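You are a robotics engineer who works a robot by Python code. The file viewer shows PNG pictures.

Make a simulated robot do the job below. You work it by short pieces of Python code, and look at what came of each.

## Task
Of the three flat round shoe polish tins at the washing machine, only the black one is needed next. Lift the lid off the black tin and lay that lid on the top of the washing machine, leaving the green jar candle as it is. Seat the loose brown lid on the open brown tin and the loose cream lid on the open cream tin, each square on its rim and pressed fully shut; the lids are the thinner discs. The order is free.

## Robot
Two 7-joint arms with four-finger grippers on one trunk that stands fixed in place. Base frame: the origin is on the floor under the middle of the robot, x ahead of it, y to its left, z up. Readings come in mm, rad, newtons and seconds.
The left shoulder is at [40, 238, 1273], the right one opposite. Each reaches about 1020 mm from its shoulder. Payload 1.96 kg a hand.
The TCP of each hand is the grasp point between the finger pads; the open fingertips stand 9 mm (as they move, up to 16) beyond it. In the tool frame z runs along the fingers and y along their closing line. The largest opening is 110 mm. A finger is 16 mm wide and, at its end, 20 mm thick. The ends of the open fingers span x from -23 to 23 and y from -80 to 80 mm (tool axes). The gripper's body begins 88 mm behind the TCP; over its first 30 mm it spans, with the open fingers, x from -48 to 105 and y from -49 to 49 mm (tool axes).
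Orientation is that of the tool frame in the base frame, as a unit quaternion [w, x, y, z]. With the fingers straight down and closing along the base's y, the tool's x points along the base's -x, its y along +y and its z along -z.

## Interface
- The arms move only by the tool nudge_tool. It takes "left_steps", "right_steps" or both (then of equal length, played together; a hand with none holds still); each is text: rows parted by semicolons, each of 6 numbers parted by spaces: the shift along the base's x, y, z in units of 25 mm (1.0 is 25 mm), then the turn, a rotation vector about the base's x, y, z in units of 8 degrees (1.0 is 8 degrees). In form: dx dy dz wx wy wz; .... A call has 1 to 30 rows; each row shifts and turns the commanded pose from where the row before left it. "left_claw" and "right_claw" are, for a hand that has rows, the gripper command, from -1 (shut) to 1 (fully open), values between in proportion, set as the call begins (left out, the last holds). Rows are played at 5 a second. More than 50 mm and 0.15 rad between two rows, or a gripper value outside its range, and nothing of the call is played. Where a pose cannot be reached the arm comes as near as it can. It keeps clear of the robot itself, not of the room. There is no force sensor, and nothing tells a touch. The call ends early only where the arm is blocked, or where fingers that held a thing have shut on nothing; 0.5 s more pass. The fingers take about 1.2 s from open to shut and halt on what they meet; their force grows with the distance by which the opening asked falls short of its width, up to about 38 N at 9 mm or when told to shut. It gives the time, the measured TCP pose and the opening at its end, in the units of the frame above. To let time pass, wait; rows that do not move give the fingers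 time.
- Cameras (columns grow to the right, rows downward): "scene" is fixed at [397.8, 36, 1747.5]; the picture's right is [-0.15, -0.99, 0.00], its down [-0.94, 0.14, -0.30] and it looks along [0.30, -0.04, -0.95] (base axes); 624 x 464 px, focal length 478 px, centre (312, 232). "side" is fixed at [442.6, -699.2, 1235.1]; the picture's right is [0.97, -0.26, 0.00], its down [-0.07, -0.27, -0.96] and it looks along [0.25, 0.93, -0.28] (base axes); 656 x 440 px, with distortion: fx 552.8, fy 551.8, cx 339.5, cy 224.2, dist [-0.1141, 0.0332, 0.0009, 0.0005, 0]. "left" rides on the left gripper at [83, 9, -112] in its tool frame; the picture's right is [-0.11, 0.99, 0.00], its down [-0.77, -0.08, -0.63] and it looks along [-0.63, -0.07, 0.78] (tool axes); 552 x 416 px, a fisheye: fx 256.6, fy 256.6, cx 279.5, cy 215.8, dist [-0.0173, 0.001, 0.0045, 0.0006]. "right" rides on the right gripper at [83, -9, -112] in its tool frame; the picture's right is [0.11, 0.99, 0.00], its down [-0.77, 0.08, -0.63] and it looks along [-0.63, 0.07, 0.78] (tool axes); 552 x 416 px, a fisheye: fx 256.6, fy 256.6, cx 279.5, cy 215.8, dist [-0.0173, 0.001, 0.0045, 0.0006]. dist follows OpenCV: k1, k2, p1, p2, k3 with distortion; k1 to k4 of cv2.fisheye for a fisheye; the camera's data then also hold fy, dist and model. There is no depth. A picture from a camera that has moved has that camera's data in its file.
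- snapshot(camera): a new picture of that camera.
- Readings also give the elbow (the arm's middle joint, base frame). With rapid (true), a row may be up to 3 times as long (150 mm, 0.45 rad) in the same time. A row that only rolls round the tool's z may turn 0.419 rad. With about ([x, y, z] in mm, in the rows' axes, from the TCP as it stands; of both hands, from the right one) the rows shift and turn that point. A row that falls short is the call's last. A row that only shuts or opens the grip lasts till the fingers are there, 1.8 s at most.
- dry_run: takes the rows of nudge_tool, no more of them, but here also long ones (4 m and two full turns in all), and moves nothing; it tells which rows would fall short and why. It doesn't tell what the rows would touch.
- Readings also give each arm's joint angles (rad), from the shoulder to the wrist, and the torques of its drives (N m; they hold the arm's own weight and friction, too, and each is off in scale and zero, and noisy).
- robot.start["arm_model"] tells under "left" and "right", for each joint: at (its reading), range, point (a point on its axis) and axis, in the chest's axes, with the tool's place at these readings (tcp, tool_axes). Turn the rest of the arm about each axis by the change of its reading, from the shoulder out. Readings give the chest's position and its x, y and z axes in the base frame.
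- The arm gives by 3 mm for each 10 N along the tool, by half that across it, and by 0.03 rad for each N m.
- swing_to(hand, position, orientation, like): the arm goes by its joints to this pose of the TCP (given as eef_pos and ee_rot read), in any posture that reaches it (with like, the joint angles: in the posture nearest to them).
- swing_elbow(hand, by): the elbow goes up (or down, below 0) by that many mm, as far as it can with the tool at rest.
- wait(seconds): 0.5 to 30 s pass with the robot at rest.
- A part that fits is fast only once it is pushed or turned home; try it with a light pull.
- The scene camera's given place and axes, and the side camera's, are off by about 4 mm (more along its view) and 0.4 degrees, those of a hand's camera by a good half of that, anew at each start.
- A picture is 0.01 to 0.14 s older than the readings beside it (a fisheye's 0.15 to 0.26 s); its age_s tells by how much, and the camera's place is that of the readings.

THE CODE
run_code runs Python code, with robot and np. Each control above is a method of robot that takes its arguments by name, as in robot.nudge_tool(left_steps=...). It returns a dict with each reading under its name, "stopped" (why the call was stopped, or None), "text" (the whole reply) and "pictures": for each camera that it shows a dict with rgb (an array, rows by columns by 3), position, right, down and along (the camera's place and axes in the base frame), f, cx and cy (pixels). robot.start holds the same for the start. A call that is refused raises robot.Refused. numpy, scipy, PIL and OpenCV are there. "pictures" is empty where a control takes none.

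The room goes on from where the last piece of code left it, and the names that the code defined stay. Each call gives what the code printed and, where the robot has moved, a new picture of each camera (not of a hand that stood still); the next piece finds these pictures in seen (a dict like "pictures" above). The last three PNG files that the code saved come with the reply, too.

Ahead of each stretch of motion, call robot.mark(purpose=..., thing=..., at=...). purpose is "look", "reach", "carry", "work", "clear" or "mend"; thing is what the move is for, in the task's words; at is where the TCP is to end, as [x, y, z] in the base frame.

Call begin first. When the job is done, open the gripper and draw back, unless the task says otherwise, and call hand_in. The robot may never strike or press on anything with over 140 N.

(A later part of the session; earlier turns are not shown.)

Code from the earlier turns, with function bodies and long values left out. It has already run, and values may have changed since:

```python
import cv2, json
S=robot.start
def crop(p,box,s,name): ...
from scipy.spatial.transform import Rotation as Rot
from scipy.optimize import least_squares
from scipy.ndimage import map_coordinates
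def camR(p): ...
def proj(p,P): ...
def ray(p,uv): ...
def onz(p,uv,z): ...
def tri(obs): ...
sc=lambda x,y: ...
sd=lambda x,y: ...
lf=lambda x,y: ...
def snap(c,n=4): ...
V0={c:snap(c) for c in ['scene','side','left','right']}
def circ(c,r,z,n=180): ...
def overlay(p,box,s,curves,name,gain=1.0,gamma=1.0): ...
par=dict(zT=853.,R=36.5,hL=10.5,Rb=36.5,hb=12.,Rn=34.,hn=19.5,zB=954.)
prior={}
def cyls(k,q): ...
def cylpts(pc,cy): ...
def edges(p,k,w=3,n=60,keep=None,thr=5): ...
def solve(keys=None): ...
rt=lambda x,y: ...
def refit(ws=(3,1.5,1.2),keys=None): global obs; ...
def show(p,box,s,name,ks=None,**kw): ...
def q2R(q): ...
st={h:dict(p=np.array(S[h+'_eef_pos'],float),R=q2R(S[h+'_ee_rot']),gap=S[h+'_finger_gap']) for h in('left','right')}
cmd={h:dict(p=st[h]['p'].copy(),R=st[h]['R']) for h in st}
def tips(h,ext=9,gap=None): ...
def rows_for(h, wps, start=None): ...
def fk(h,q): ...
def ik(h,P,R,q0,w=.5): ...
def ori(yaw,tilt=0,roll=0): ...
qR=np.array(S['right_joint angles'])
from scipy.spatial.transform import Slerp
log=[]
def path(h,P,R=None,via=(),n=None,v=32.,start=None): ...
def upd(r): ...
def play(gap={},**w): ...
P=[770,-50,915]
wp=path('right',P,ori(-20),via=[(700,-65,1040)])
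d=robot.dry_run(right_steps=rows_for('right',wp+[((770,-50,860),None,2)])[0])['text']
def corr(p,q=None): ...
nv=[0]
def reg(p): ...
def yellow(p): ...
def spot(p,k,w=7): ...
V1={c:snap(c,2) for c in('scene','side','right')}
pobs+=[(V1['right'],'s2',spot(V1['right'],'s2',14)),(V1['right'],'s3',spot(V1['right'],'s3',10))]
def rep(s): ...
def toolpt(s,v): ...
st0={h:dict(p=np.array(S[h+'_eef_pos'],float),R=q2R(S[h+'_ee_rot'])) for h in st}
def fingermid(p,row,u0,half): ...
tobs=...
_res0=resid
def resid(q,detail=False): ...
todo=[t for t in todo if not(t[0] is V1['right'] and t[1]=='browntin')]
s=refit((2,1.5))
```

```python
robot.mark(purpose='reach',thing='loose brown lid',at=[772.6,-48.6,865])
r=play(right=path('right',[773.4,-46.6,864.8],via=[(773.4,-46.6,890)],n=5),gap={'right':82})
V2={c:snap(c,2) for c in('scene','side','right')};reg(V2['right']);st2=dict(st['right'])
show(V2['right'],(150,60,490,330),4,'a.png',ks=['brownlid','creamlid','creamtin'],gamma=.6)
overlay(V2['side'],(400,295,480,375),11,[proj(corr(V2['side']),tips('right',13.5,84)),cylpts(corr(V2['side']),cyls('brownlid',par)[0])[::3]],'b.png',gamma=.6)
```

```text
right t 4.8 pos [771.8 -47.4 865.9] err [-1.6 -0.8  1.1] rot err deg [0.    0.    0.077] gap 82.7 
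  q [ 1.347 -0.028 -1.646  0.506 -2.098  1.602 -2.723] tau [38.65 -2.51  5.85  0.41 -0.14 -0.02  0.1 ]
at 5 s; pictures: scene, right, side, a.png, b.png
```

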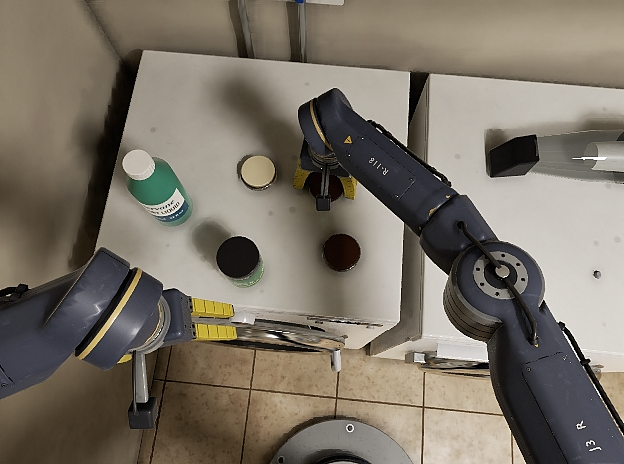

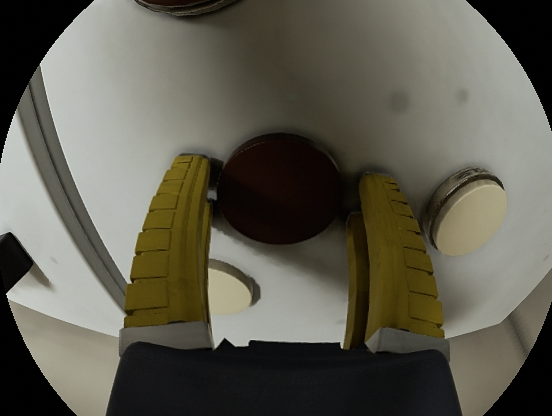

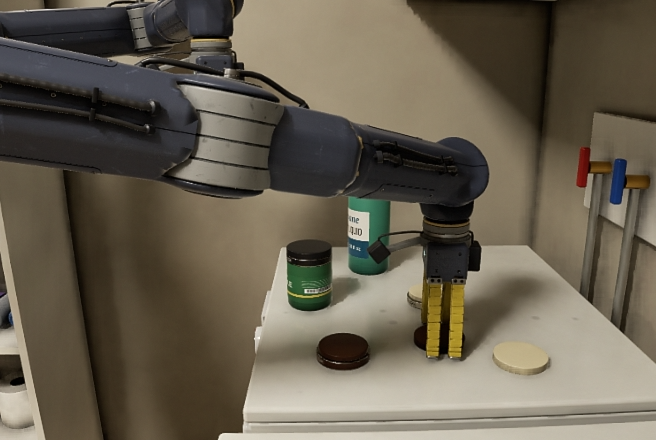

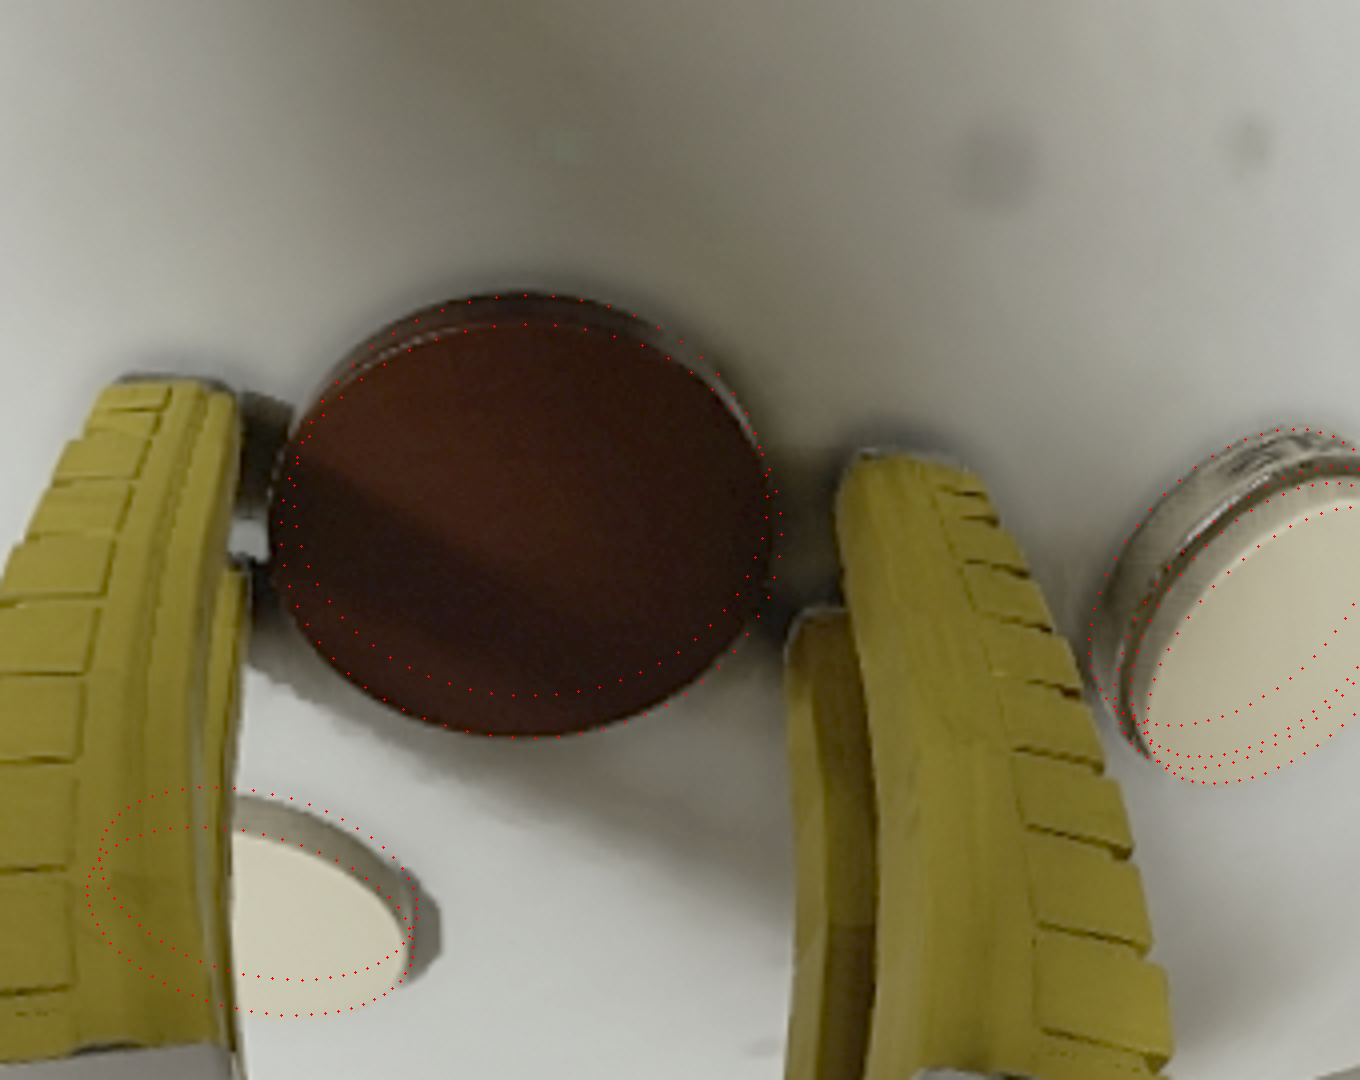

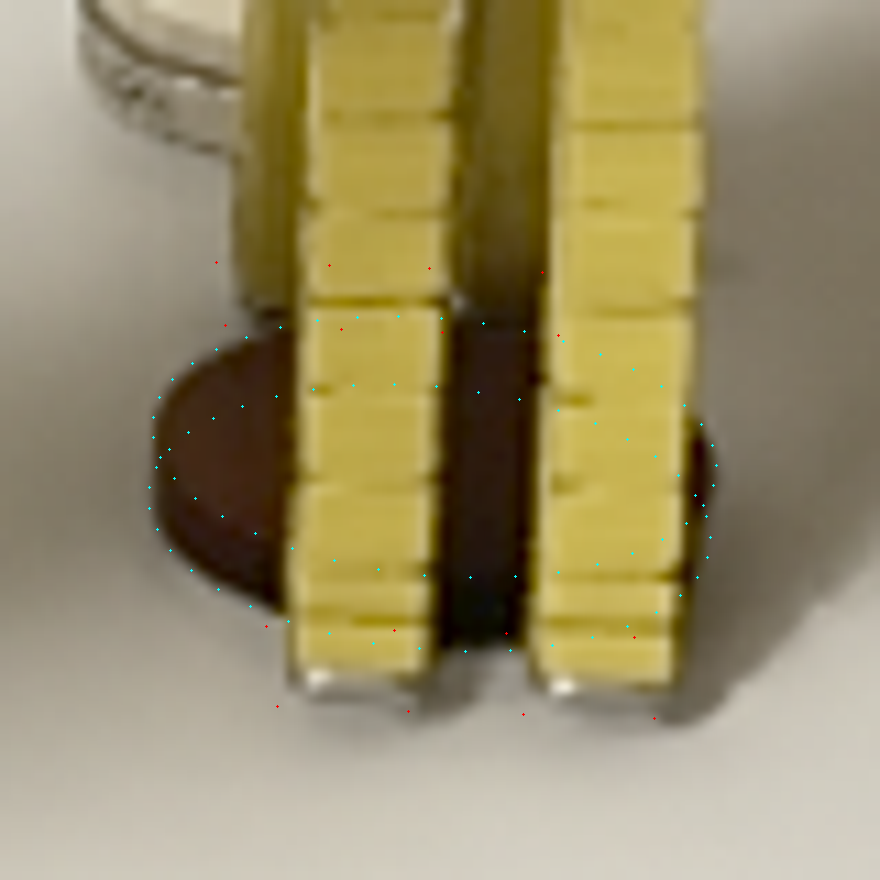

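```python
for k in prior:
    if k[0]=='v' and '_t' in k: prior[k]=(0,.9)
_reg=reg
def reg(p):
    _reg(p)
    for i in range(3): prior[f"{p['id']}_t{i}"]=(0,.9)
    return p
todo+=[(V2['right'],k,None) for k in('creamtin','brownlid','creamlid')]
pobs+=[(V2['right'],'s2',spot(V2['right'],'s2',17)),(V2['right'],'s3',spot(V2['right'],'s3',12))]
tobs.append((V2['side'],toolpt(st2,[0,-63,7]),(400+(288+432+530+676)/4/11-.5,0),(1/.6,0)))
s=refit((4,2,1.5));rep(s);print({k:round(v,2) for k,v in par.items() if k[0]=='v'})
def toolcam(p,s_):
    # camera in the tool frame, with the mount correction only
    o={k:v for k,v in p.items() if k!='id'};o=corr(o);Ri=s_['R'].inv()
    o['position']=Ri.apply(o['position']-s_['p'])
    for k in('right','down','along'): o[k]=Ri.apply(o[k])
    return o
def truepose(p,s_):
    tc=toolcam(p,s_);wc=corr(p);R=camR(wc).T@camR(tc);return dict(p=wc['position']-R@tc['position'],R=Rot.from_matrix(R))
tp=truepose(V2['right'],st2);print(tp['p'],tp['R'].inv().apply(np.array([par['brownlid_x'],par['brownlid_y'],par['zT']])-tp['p']))
tc=toolcam(V2['right'],st2);print(tc['position'])
def tipsT(ext,g): return np.array([[x,s*y,ext] for x in(-23,-7,7,23) for s in(-1,1) for y in(g/2,g/2+20)])
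overlay(V2['right'],(160,125,410,250),5,[proj(tc,tipsT(13.5,84))],'a.png',gamma=.5)
```

```text
zT 848.56 +- 1.56; R 36.54 +- 0.12; hL 10.32 +- 0.22; Rb 36.11 +- 0.15; hb 12.68 +- 0.67; Rn 32.57 +- 0.25; hn 20.2 +- 0.31; zB 948.77 +- 1.47; black_x 621.89 +- 0.63; black_y 132.91 +- 1.23; creamtin_x 815.7 +- 0.82; creamtin_y 83.94 +- 1.31; browntin_x 626.55 +- 0.54; browntin_y -53.4 +- 1.11; brownlid_x 771.73 +- 0.71; brownlid_y -48.89 +- 1.14; creamlid_x 853.76 +- 0.86; creamlid_y -131.4 +- 1.13; s1_x 841.72 +- 0.94; s1_y 7.7 +- 1.31; s2_x 729.9 +- 0.69; s2_y 26.92 +- 1.22; s3_x 728.75 +- 0.72; s3_y 71.11 +- 1.28; scene_t0 -0.73 +- 2.14; scene_r0 -0.13 +- 2.14; scene_t1 2.92 +- 1.95; scene_r1 -0.07 +- 2.43; scene_t2 3.96 +- 2.12; scene_r2 -2.8 +- 1.86; scene_b -0.11 +- 0.06; side_t0 -1.26 +- 1.33; side_r0 1.37 +- 1.21; side_t1 2.44 +- 1.65; side_r1 -6.95 +- 1.81; side_t2 1.25 +- 1.48; side_r2 -0.23 +- 1.2; side_b -0.09 +- 0.06; left_t0 1.78 +- 1.25; left_r0 1.31 +- 2.17; left_t1 -0.34 +- 1.12; left_r1 -4.04 +- 2.35; left_t2 0.67 +- 1.89; left_r2 0.95 +- 2.71; left_b -0.23 +- 0.1; right_t0 -1.84 +- 1.14; right_r0 -2.29 +- 1.72; right_t1 0.78 +- 0.98; right_r1 0.6 +- 1.73; right_t2 -3.34 +- 1.23; right_r2 3.46 +- 1.79; right_b -0.06 +- 0.06; 
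{'v1_t0': 0.64, 'v1_r0': 0.58, 'v1_t1': -0.12, 'v1_r1': -1.79, 'v1_t2': 0.09, 'v1_r2': 0.42, 'v2_t0': -0.13, 'v2_r0': 0.93, 'v2_t1': 0.24, 'v2_r1': -0.47, 'v2_t2': 0.24, 'v2_r2': -0.61, 'v3_t0': -1.23, 'v3_r0': -0.85, 'v3_t1': -0.08, 'v3_r1': -0.15, 'v3_t2': -1.77, 'v3_r2': 3.29, 'v4_t0': 0.7, 'v4_r0': -1.1, 'v4_t1': 0.12, 'v4_r1': 0.88, 'v4_t2': 1.07, 'v4_r2': -1.15}
[772.564 -46.99  865.054] [ 0.119 -2.072 16.492]
[  84.196  -10.971 -113.181]
at 5 s; pictures: a.png
```

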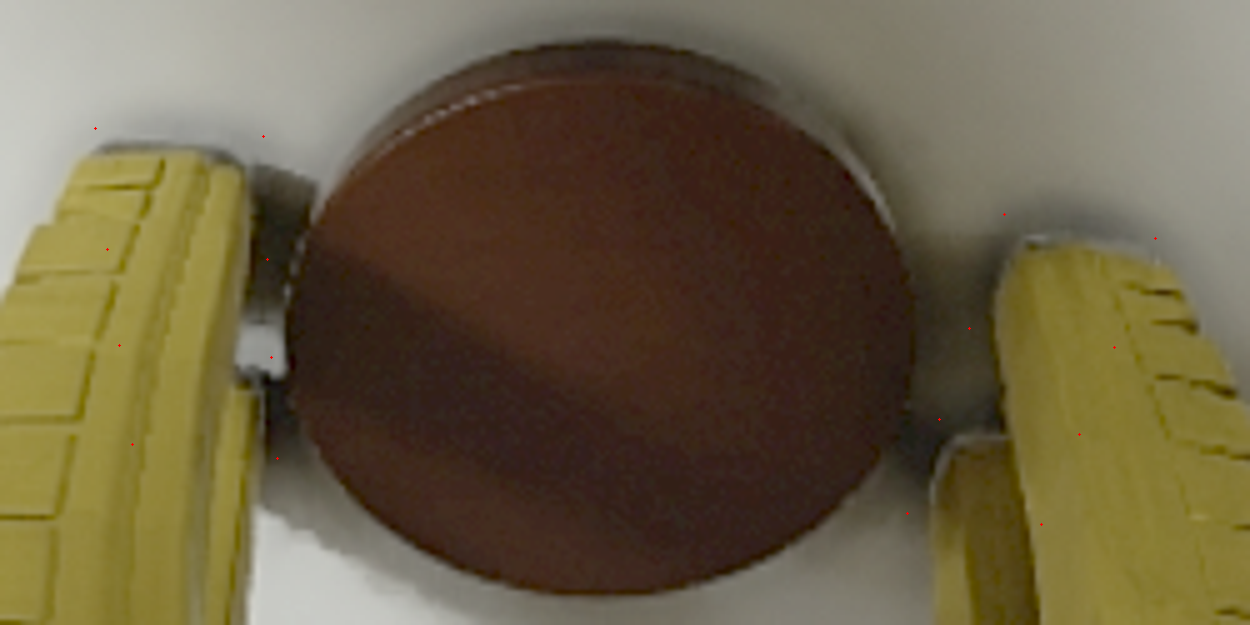

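```python
robot.mark(purpose='reach',thing='loose brown lid',at=[772,-48.6,864])
r=play(right=[([772.8,-48.2,863.8],None,1),(None,None,3)],gap={'right':55})
V3={c:snap(c,2) for c in('side','right')};st3=dict(st['right'])
overlay(V3['right'],(160,125,410,250),5,[proj(tc,tipsT(14,72))],'a.png',gamma=.5)
overlay(V3['side'],(400,295,480,375),11,[cylpts(corr(V2['side']),cyls('brownlid',par)[0])[::3]],'b.png',gamma=.6)
```

```text
right t 5.7 pos [772.1 -49.  867.2] err [-0.7 -0.8  3.4] rot err deg [ 0.093 -0.133  0.19 ] gap 65.8 
  q [ 1.349 -0.019 -1.646  0.522 -2.1    1.602 -2.716] tau [35.   -2.35  6.46 -0.1  -0.09 -0.23  0.07]
at 6 s; pictures: scene, right, side, a.png, b.png
```

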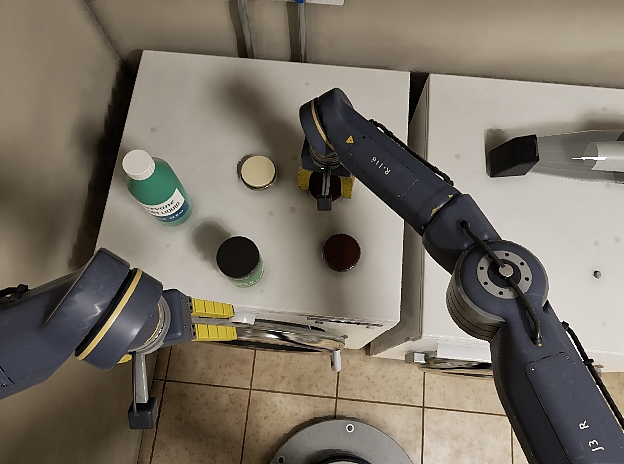

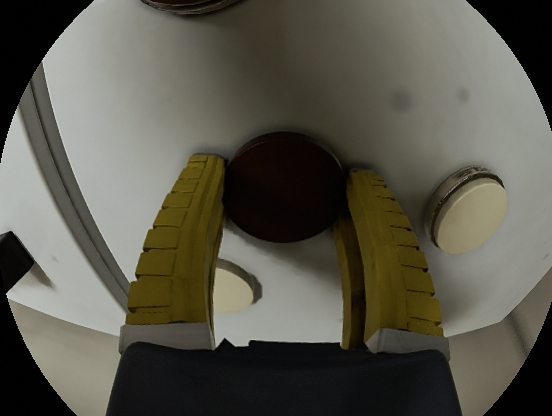

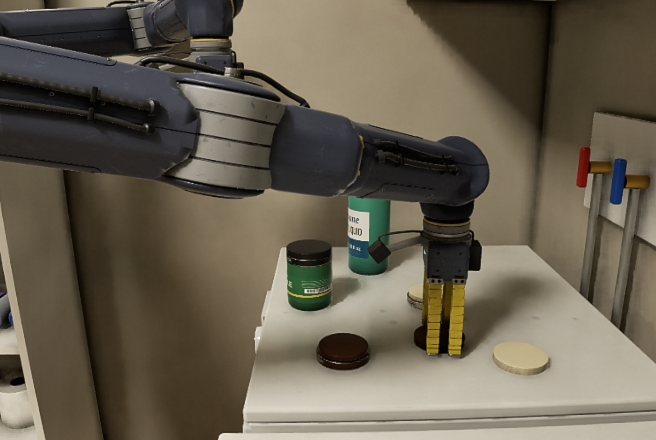

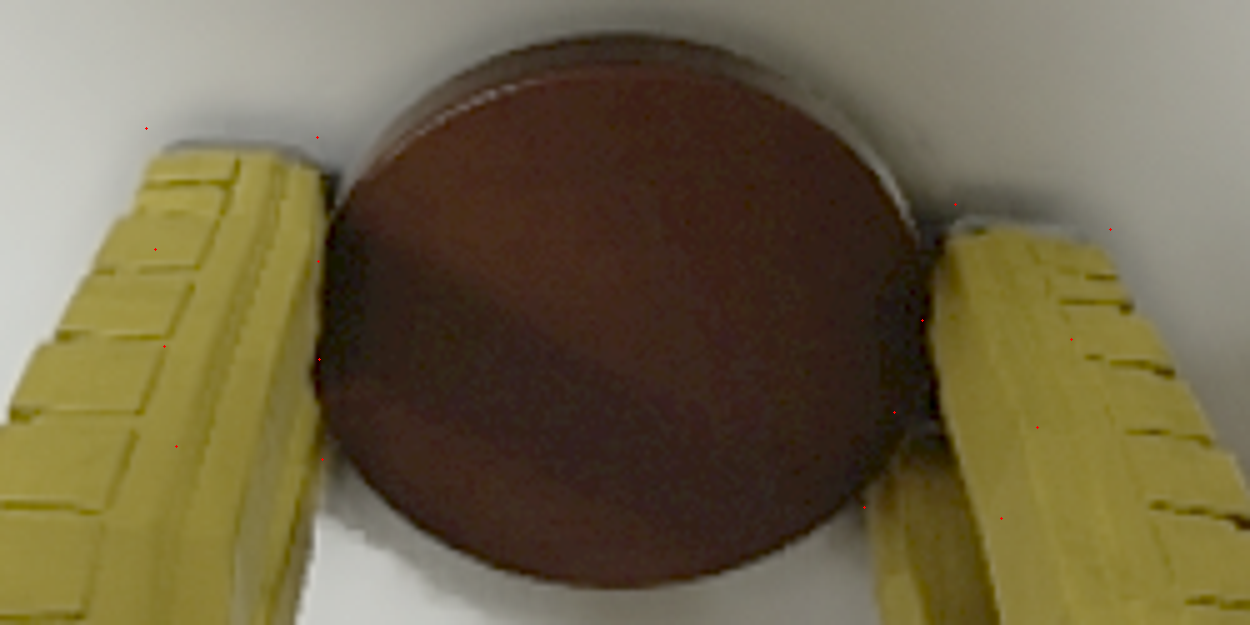

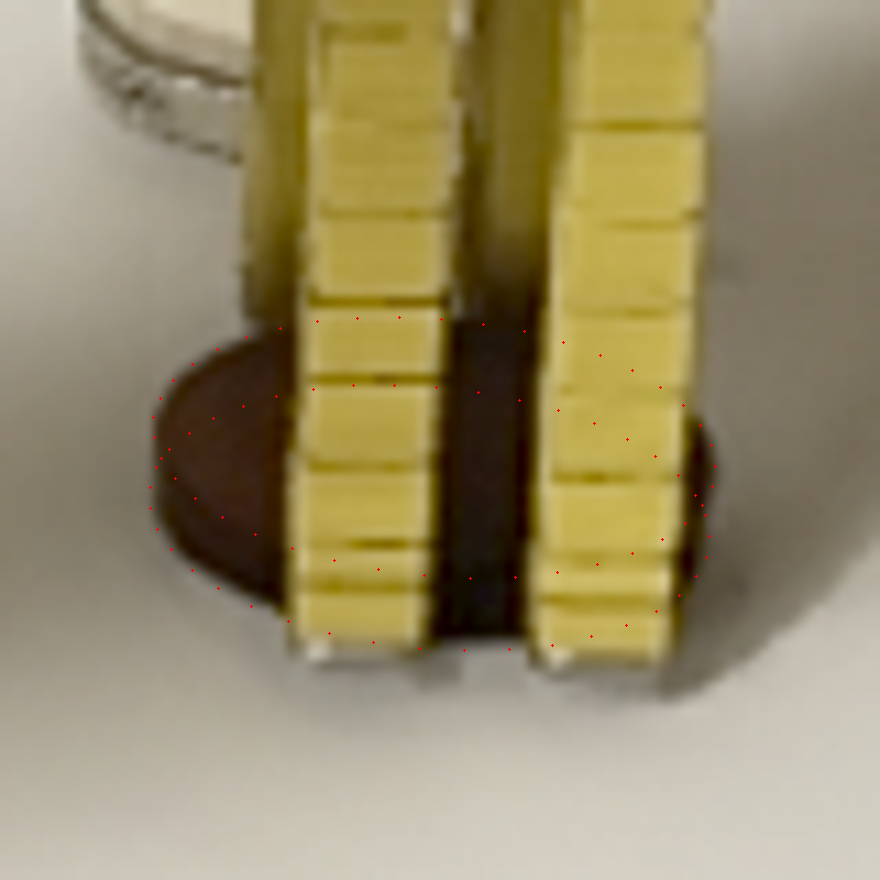

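```python
robot.mark(purpose='carry',thing='loose brown lid',at=[626.6,-53.4,878])
r=play(right=path('right',[627.3,-52.7,897],via=[(772,-48,935),(627,-52.7,945)],n=9))
V4={c:snap(c,2) for c in('side','right','scene')};st4=dict(st['right']);reg(V4['right'])
show(V4['right'],(160,90,460,330),4,'a.png',ks=['browntin','creamlid','creamtin'],gamma=.5)
show(V4['side'],(305,300,385,380),11,'b.png',ks=['browntin'],gamma=.55)
```

```text
right t 7.9 pos [626.  -53.4 897.1] err [-1.3 -0.7  0.1] rot err deg [-0.113  0.02   0.077] gap 65.2 
  q [ 1.354  0.328 -1.621  1.461 -2.29   1.719 -2.169] tau [34.12 -1.28 12.64  1.31  0.04  0.03  0.11]
at 8 s; pictures: scene, right, side, a.png, b.png
```

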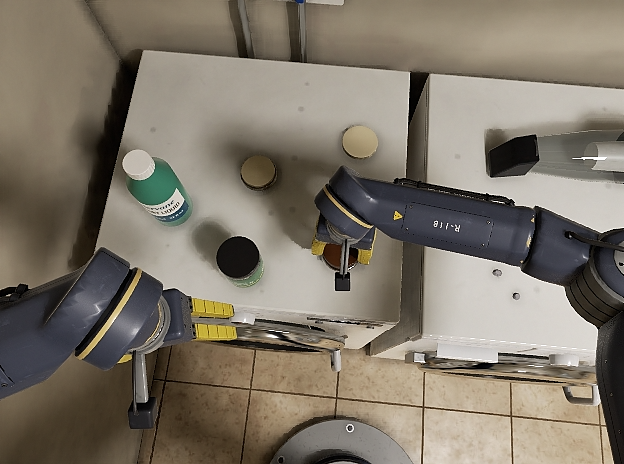

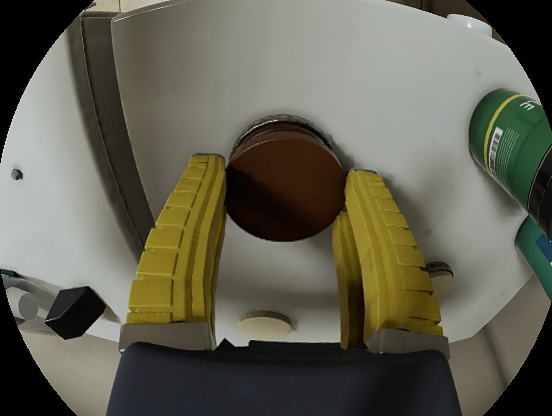

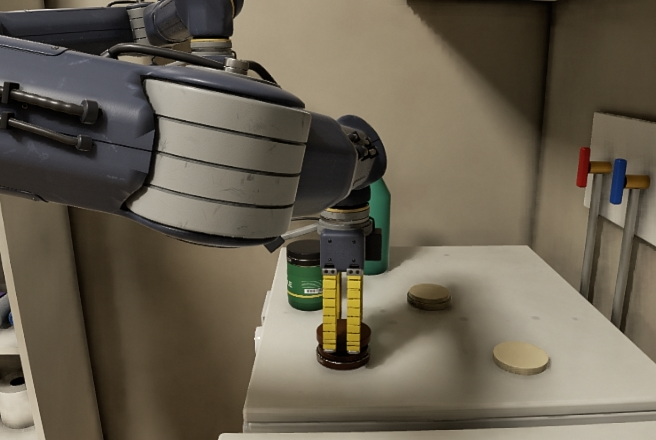

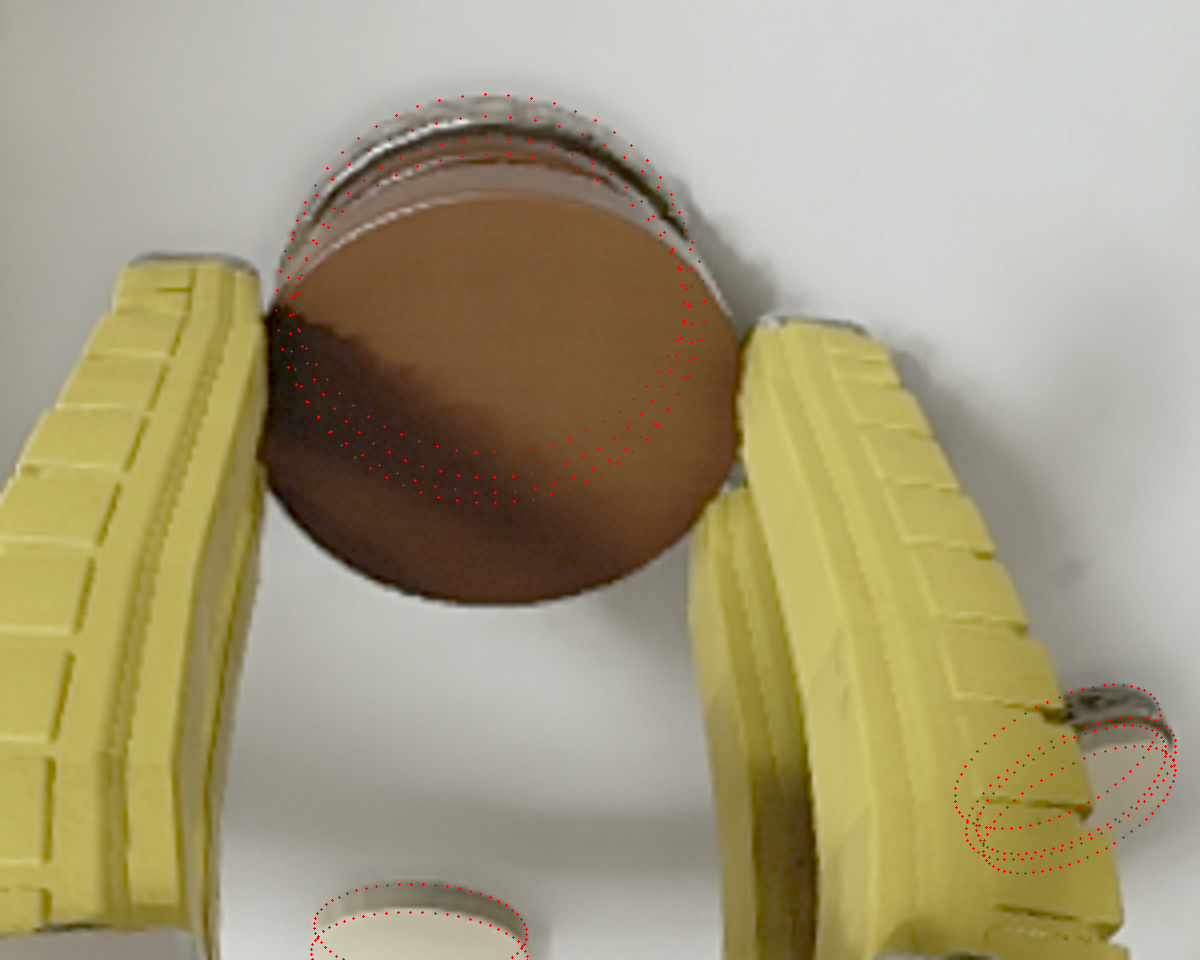

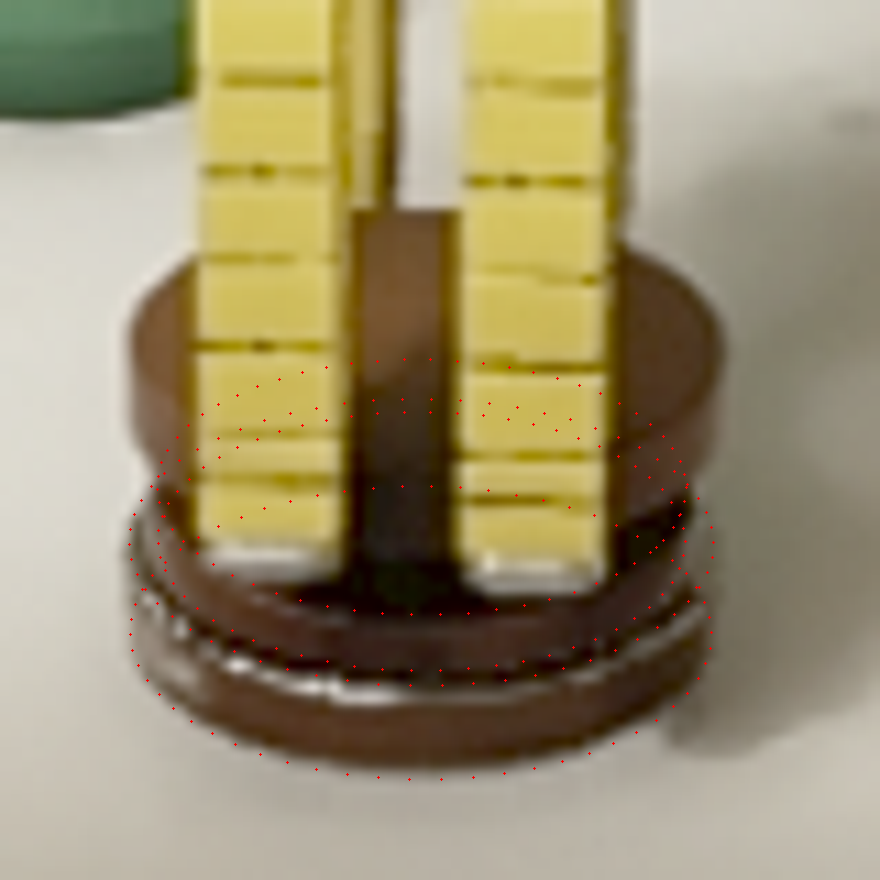

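```python
def arcpts(c,r,angs,tilt=(0,0)):
    a=np.radians(angs);x=r*np.cos(a);y=r*np.sin(a)
    return np.array(c)+Rot.from_rotvec([tilt[0],tilt[1],0]).apply(np.stack([x,y,0*x],1))
def arcedges(p,pc,c,r,angs,w=2.5,tilt=(0,0),thr=4,sign=0):
    u=proj(pc,arcpts(c,r,angs,tilt));u2=proj(pc,arcpts(c,r,np.array(angs)+.5,tilt));T=u2-u;T/=np.linalg.norm(T,axis=1)[:,None];N=np.stack([T[:,1],-T[:,0]],1)
    N*=np.sign(((u-proj(pc,c))*N).sum(1))[:,None];img=p['flt'];out=[]
    for a,x,nn,tt in zip(angs,u,N,T):
        t=np.arange(-w-1,w+1.01,.25)
        pr=np.mean([np.stack([map_coordinates(img[...,ch],[x[1]+t*nn[1]+o*tt[1],x[0]+t*nn[0]+o*tt[0]],order=1) for ch in range(3)],1) for o in(-1,0,1)],0)
        d=pr[6:]-pr[:-6];g=np.linalg.norm(d,axis=1)
        if sign: g=g*(d.sum(1)*sign>0)
        tg=t[3:-3];i=int(np.argmax(g))
        if g[i]<thr or i<1 or i>len(g)-2: continue
        lo,hi=max(i-4,0),min(i+5,len(g));ww=np.clip(g[lo:hi]-.6*g[i],0,None);out.append((a,*nn,*(x+nn*(tg[lo:hi]*ww).sum()/ww.sum())))
    return np.array(out)
def fitarcs(arcs,c0,free=(0,1,2),ws=(4,2,1.5),tilt0=(0,0)):
    # arcs: (view, cam, radius, dz, angles, sign)
    v=np.r_[c0,tilt0].astype(float);free=list(free)
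    for w in ws:
        Es=[arcedges(p,pc,v[:3]+[0,0,dz],r,an,w,v[3:],sign=sg) for p,pc,r,dz,an,sg in arcs]
        def f(x):
            u=v.copy();u[free]=x
            return np.concatenate([((E[:,3:5]-proj(A[1],arcpts(u[:3]+[0,0,A[3]],A[2],E[:,0],u[3:])))*E[:,1:3]).sum(1) for A,E in zip(arcs,Es) if len(E)])
        s=least_squares(f,v[free],loss='cauchy',f_scale=.4);v[free]=s.x
    print('fit',v[:3],'tilt deg',np.degrees(v[3:]),'n',len(s.fun),'mad',round(np.median(abs(s.fun)),2));return v,Es
A=lambda *rs:np.concatenate([np.arange(a,b+.1,4) for a,b in rs])
p=V4['right'];pc=corr(p)
lid,E1=fitarcs([(p,pc,36.4,0,A((-75,35)),1),(p,pc,36.5,-10.2,A((130,190)),0)],toolpt(st4,[0,0,7]))
tin,E2=fitarcs([(p,pc,36.1,0,A((100,220)),1)],[par['browntin_x'],par['browntin_y'],par['zT']],free=(0,1),ws=(2,1.5))
ps=V4['side'];pcs=corr(ps)
lid_s,E3=fitarcs([(ps,pcs,36.5,0,A((-15,25),(125,165)),1)],lid[:3],free=(0,2),ws=(2,1.5))
overlay(p,(210,105,360,250),7,[proj(pc,np.vstack([circ(lid,36.4,lid[2],90),circ(lid,36.5,lid[2]-10.2,90)])),np.vstack([e[:,3:5] for e in E1+E2]),proj(pc,np.vstack([circ(tin,36.1,tin[2]+12,90)]))],'a.png',gamma=.5)
print(st4['R'].inv().apply(lid[:3]-st4['p']))
```

```text
fit [627.91  -53.132 890.48 ] tilt deg [0. 0.] n 41 mad 0.11
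fit [626.832 -53.34  848.563] tilt deg [0. 0.] n 28 mad 0.23
fit [627.053 -53.132 888.268] tilt deg [0. 0.] n 22 mad 0.04
[-1.702  0.916  6.618]
at 8 s; pictures: a.png
```

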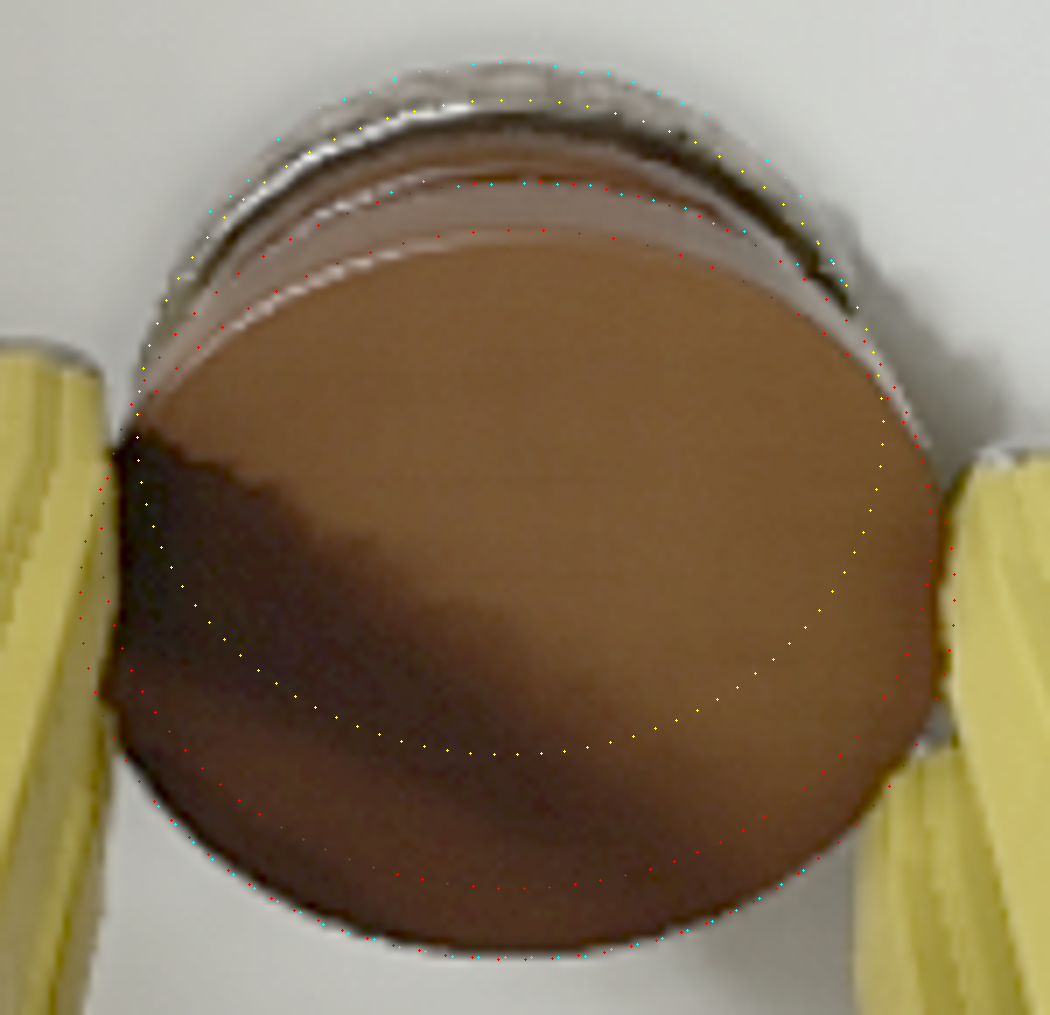

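```python
robot.mark(purpose='work',thing='brown lid on the brown tin',at=[626,-53.4,878])
r=play(right=[([626.6,-52.9,884],None,2),([626.6,-52.9,877],None,2),([626.6,-52.9,869.5],None,3),(None,None,1)])
V5={c:snap(c,2) for c in('side','right')};st5=dict(st['right'])
show(V5['right'],(160,90,410,290),5,'a.png',ks=['creamlid'],gamma=.5)
overlay(V5['side'],(305,300,385,380),11,[proj(pcs,circ(tin,36.4,871,60))],'b.png',gamma=.55)
```

```text
right t 9.6 pos [626.  -53.7 879. ] err [-0.6 -0.8  9.5] rot err deg [ 0.186 -0.265  0.077] gap 66.7 
  q [ 1.328  0.326 -1.63   1.449 -2.299  1.686 -2.159] tau [24.6  -1.59  6.51  0.9  -0.06 -0.36  0.06]
at 10 s; pictures: scene, right, side, a.png, b.png
```

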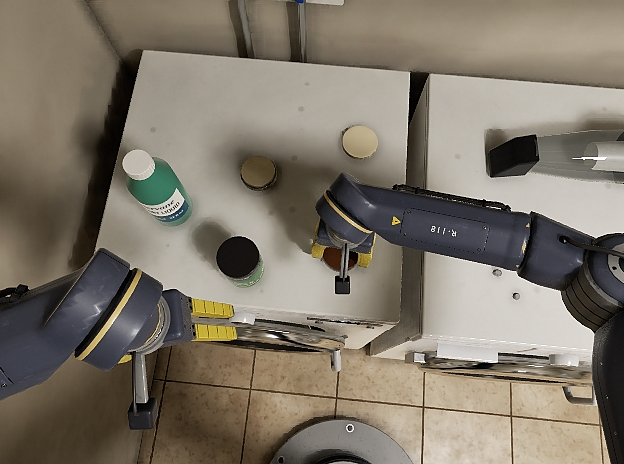

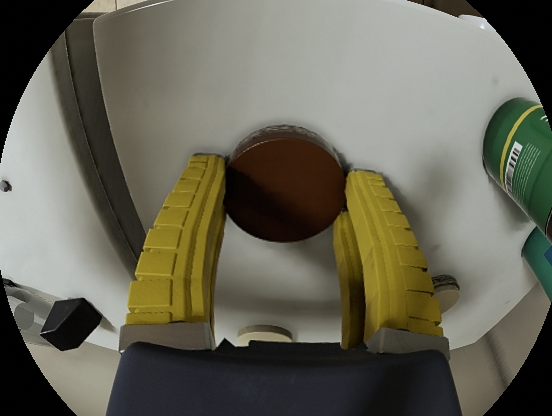

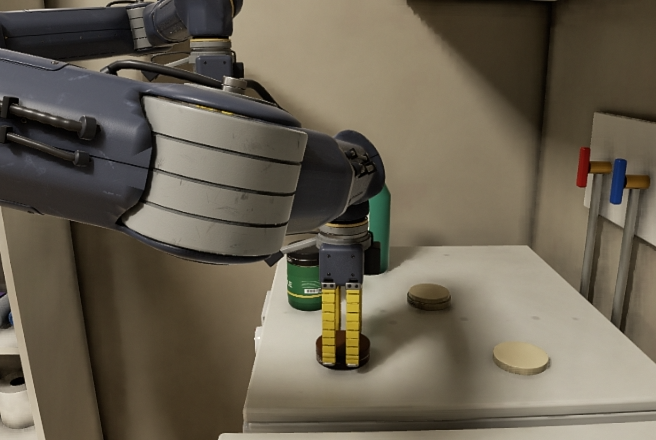

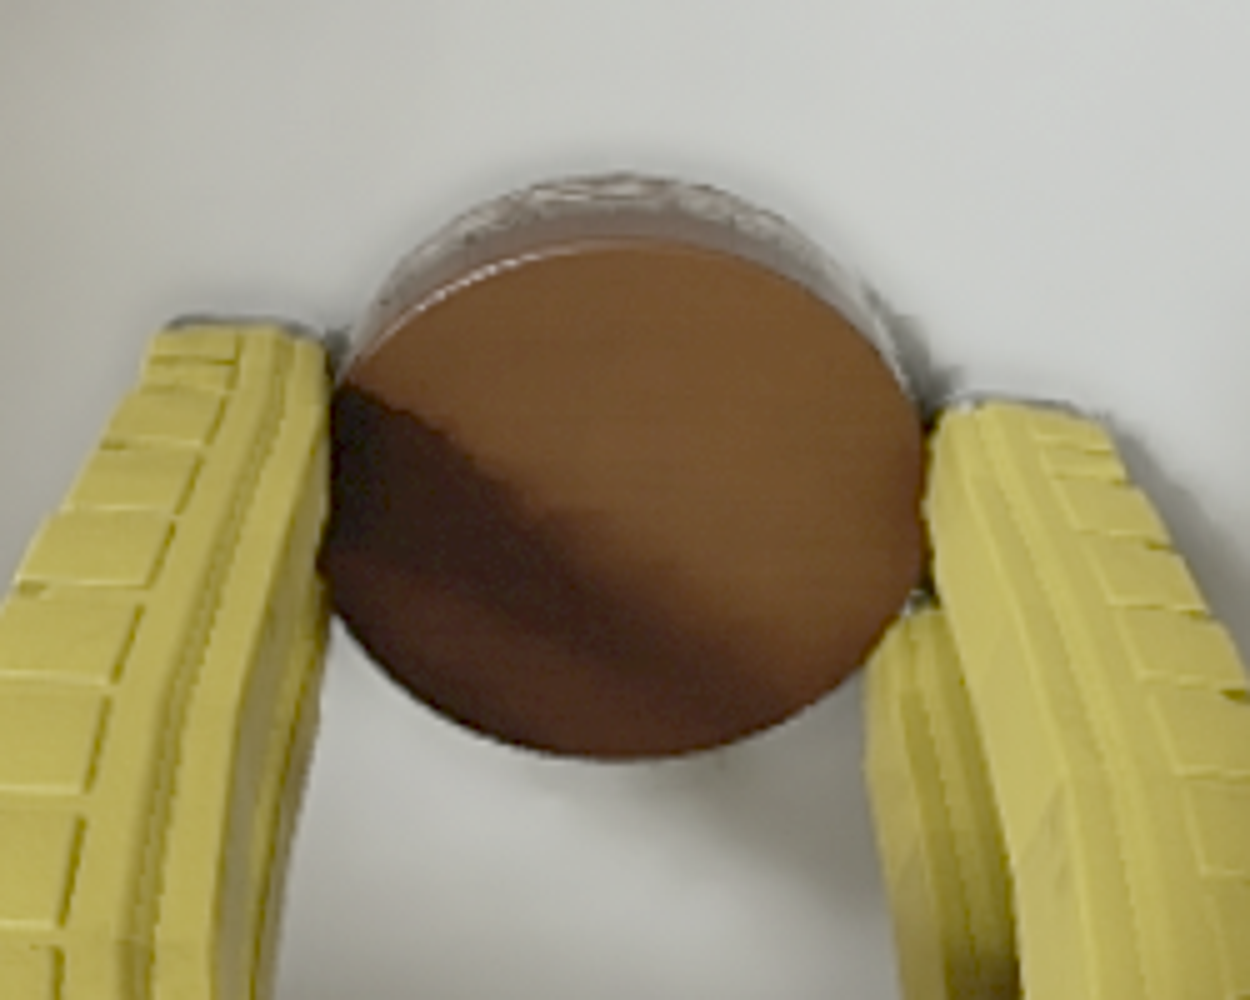

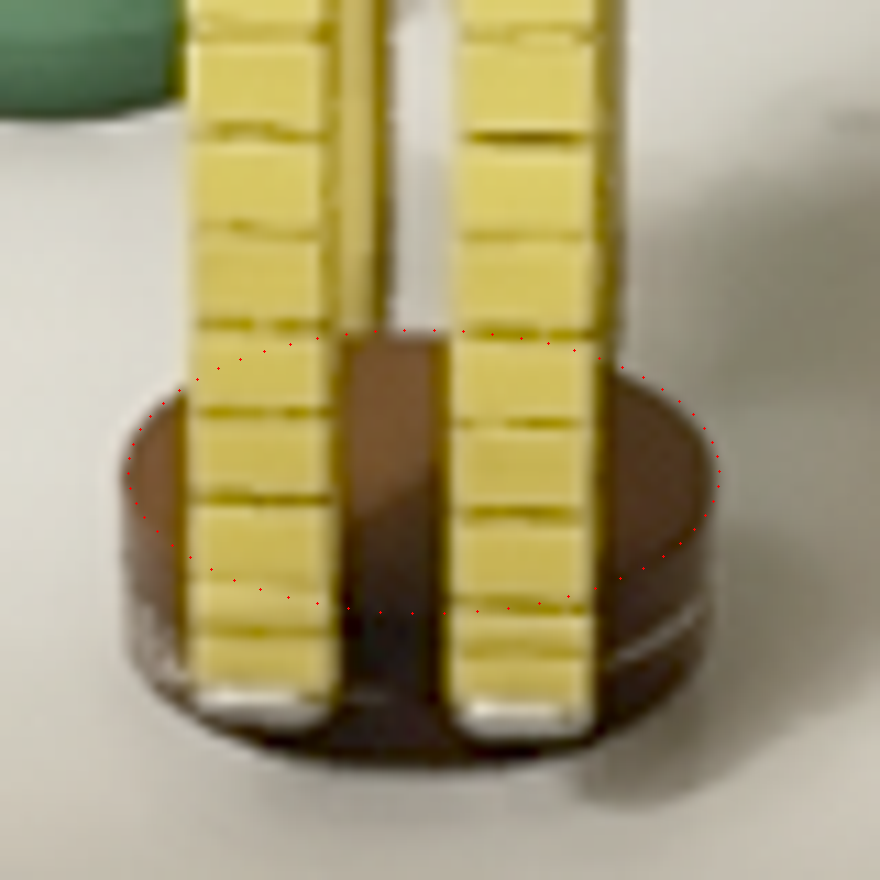

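```python
robot.mark(purpose='work',thing='brown lid on the brown tin (light pull check)',at=[626,-53.4,884])
r=play(right=path('right',[626.6,-52.9,884],n=3))
V6={c:snap(c,2) for c in('side','right')}
show(V6['right'],(160,90,410,290),5,'a.png',ks=['creamlid'],gamma=.5)
overlay(V6['side'],(305,300,385,380),11,[proj(pcs,circ(tin,36.4,871,60)),proj(pcs,circ(tin,36.1,848.6,60))],'b.png',gamma=.55)
```

```text
right t 10.5 pos [625.4 -54.5 883.6] err [-1.2 -1.6 -0.4] rot err deg [-0.226  0.04   0.077] gap 65.2 
  q [ 1.339  0.33  -1.634  1.457 -2.292  1.695 -2.157] tau [34.26 -1.63 11.38  1.64 -0.03  0.05  0.12]
at 11 s; pictures: scene, right, side, a.png, b.png
```

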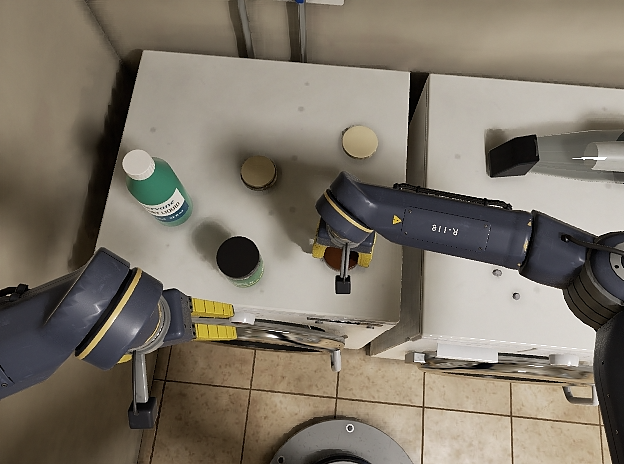

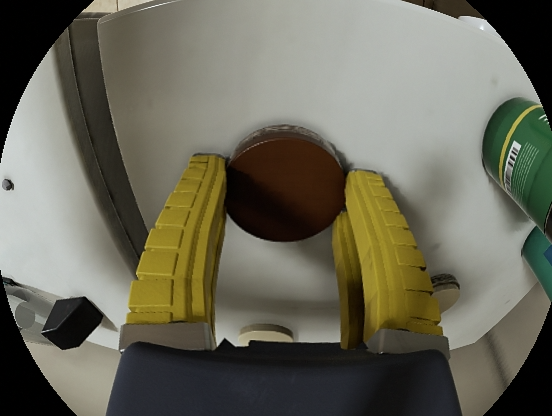

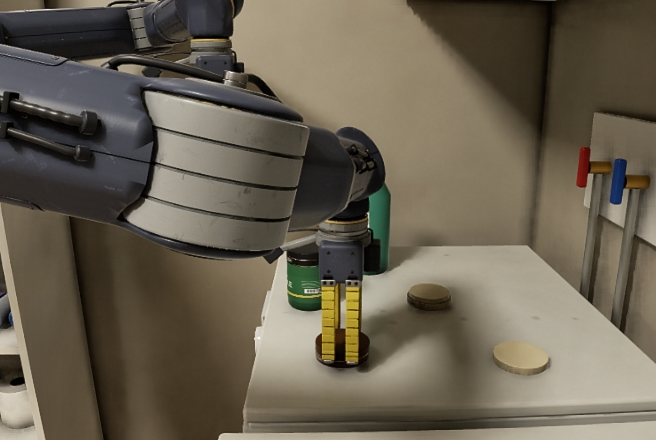

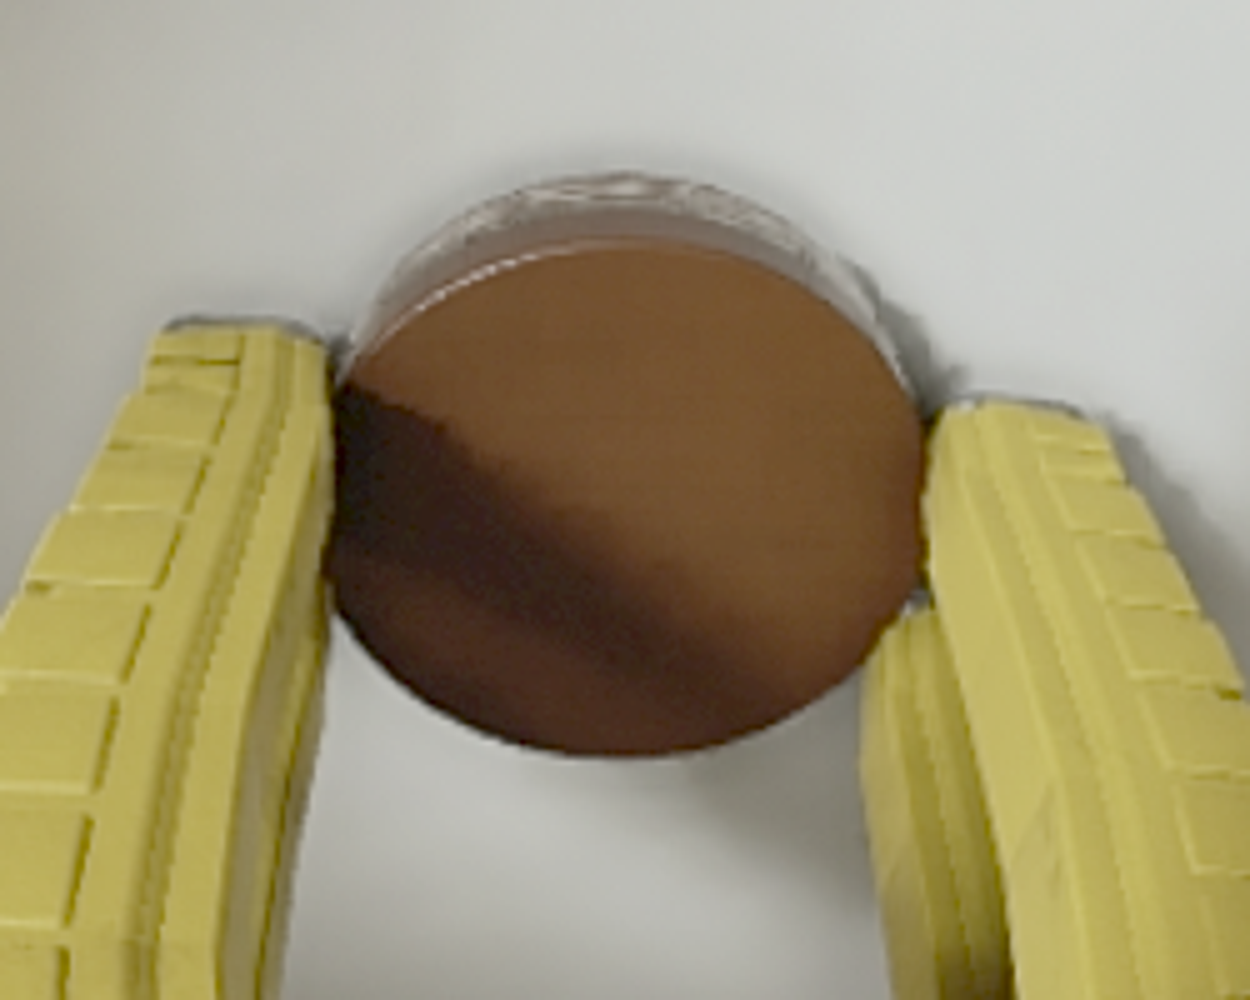

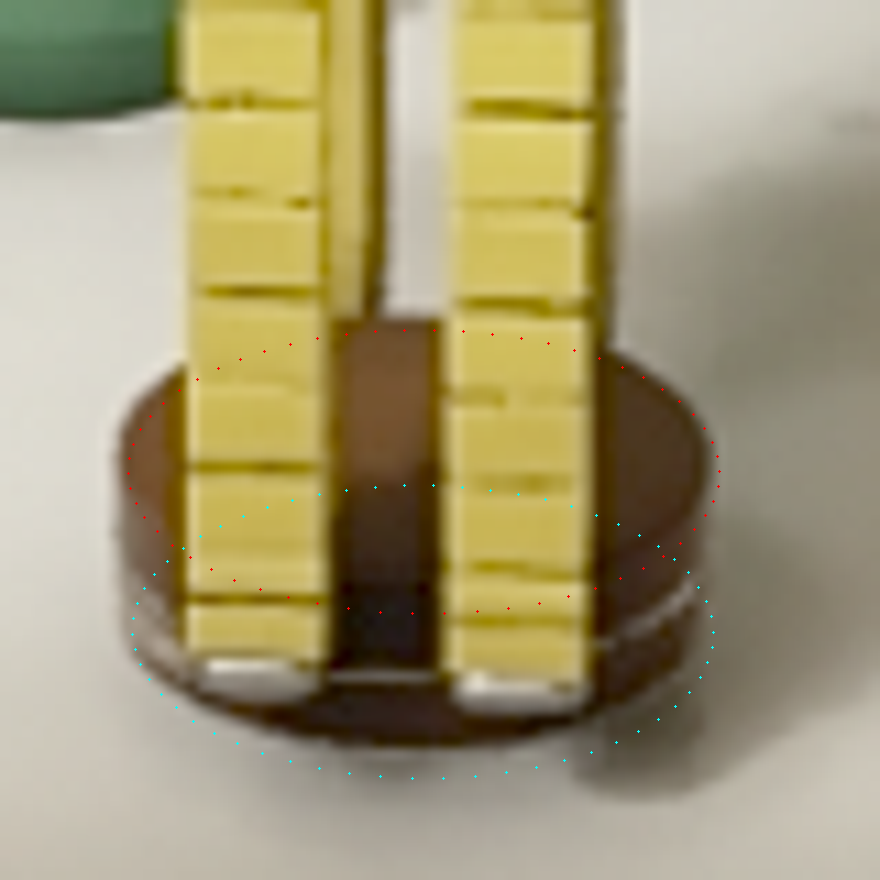

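```python
zT=848.8
def pinch(xy,zbot,yaw,tilt,clear=1.0,gx=16.):
    R=ori(yaw,tilt);t=np.radians(tilt);P=np.array([*xy,0.])-R.apply([gx,0,11.5]);P[2]=zbot+clear+21*np.sin(t)+15*np.cos(t);return P,R
CL=(par['creamlid_x'],par['creamlid_y']);CT=(par['creamtin_x'],par['creamtin_y'])
for tilt in(22,23,24,25,26):
  for y1,y2 in((0,14),(4,18)):
    P1,R1=pinch(CL,zT,y1,tilt);P2,R2=pinch(CT,zT+12-10,y2,tilt)
    q1,e1=ik('right',P1,R1,st['right']['q']);q2,e2=ik('right',P2,R2,q1)
    print(tilt,y1,y2,P1,P2,q1[[3,6]],round(e1,1),q2[[3,6]],round(e2,1),robot.dry_run(right_steps=rows_for('right',[(P1+[-10,0,40],R1,1),(P1,R1,1),(P1+[0,0,50],R1,1),(P2+[0,0,40],R2,1),(P2,R2,1)])[0])['text'][:130])
```

```text
22 0 14 [ 864.286 -131.399  871.574] [825.912  86.484 873.574] [ 0.607 -2.894] 0.0 [ 0.352 -2.982] 2.7 every row is in reach
22 4 18 [ 864.261 -130.665  871.574] [825.709  87.19  873.574] [ 0.614 -2.973] 0.0 [ 0.453 -2.982] 6.2 right hand would fall short: row 5 (row 5: joint 7 at its end (1 is at the shoulder); short by 10.0 mm and 0.0 rad; another postur
23 0 14 [ 863.994 -131.399  871.813] [825.628  86.413 873.813] [ 0.647 -2.855] 0.0 [ 0.364 -2.982] 0.0 every row is in reach
23 4 18 [ 863.969 -130.685  871.813] [825.431  87.1   873.813] [ 0.653 -2.935] 0.0 [ 0.447 -2.982] 2.8 every row is in reach
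24 0 14 [ 863.698 -131.399  872.045] [825.342  86.342 874.045] [ 0.683 -2.818] 0.0 [ 0.44  -2.955] 0.0 every row is in reach
24 4 18 [ 863.674 -130.706  872.045] [825.15   87.008 874.045] [ 0.689 -2.899] 0.0 [ 0.454 -2.982] 0.0 every row is in reach
25 0 14 [ 863.4   -131.399  872.27 ] [825.052  86.269 874.27 ] [ 0.717 -2.783] 0.0 [ 0.498 -2.906] 0.0 every row is in reach
25 4 18 [ 863.377 -130.727  872.27 ] [824.867  86.916 874.27 ] [ 0.723 -2.864] 0.0 [ 0.51  -2.982] 0.0 every row is in reach
26 0 14 [ 863.099 -131.399  872.488] [824.76   86.196 874.488] [ 0.748 -2.748] 0.0 [ 0.548 -2.861] 0.0 every row is in reach
26 4 18 [ 863.076 -130.748  872.488] [824.58   86.823 874.488] [ 0.754 -2.83 ] 0.0 [ 0.558 -2.942] 0.0 every row is in reach
at 11 s; pictures: scene, side
```

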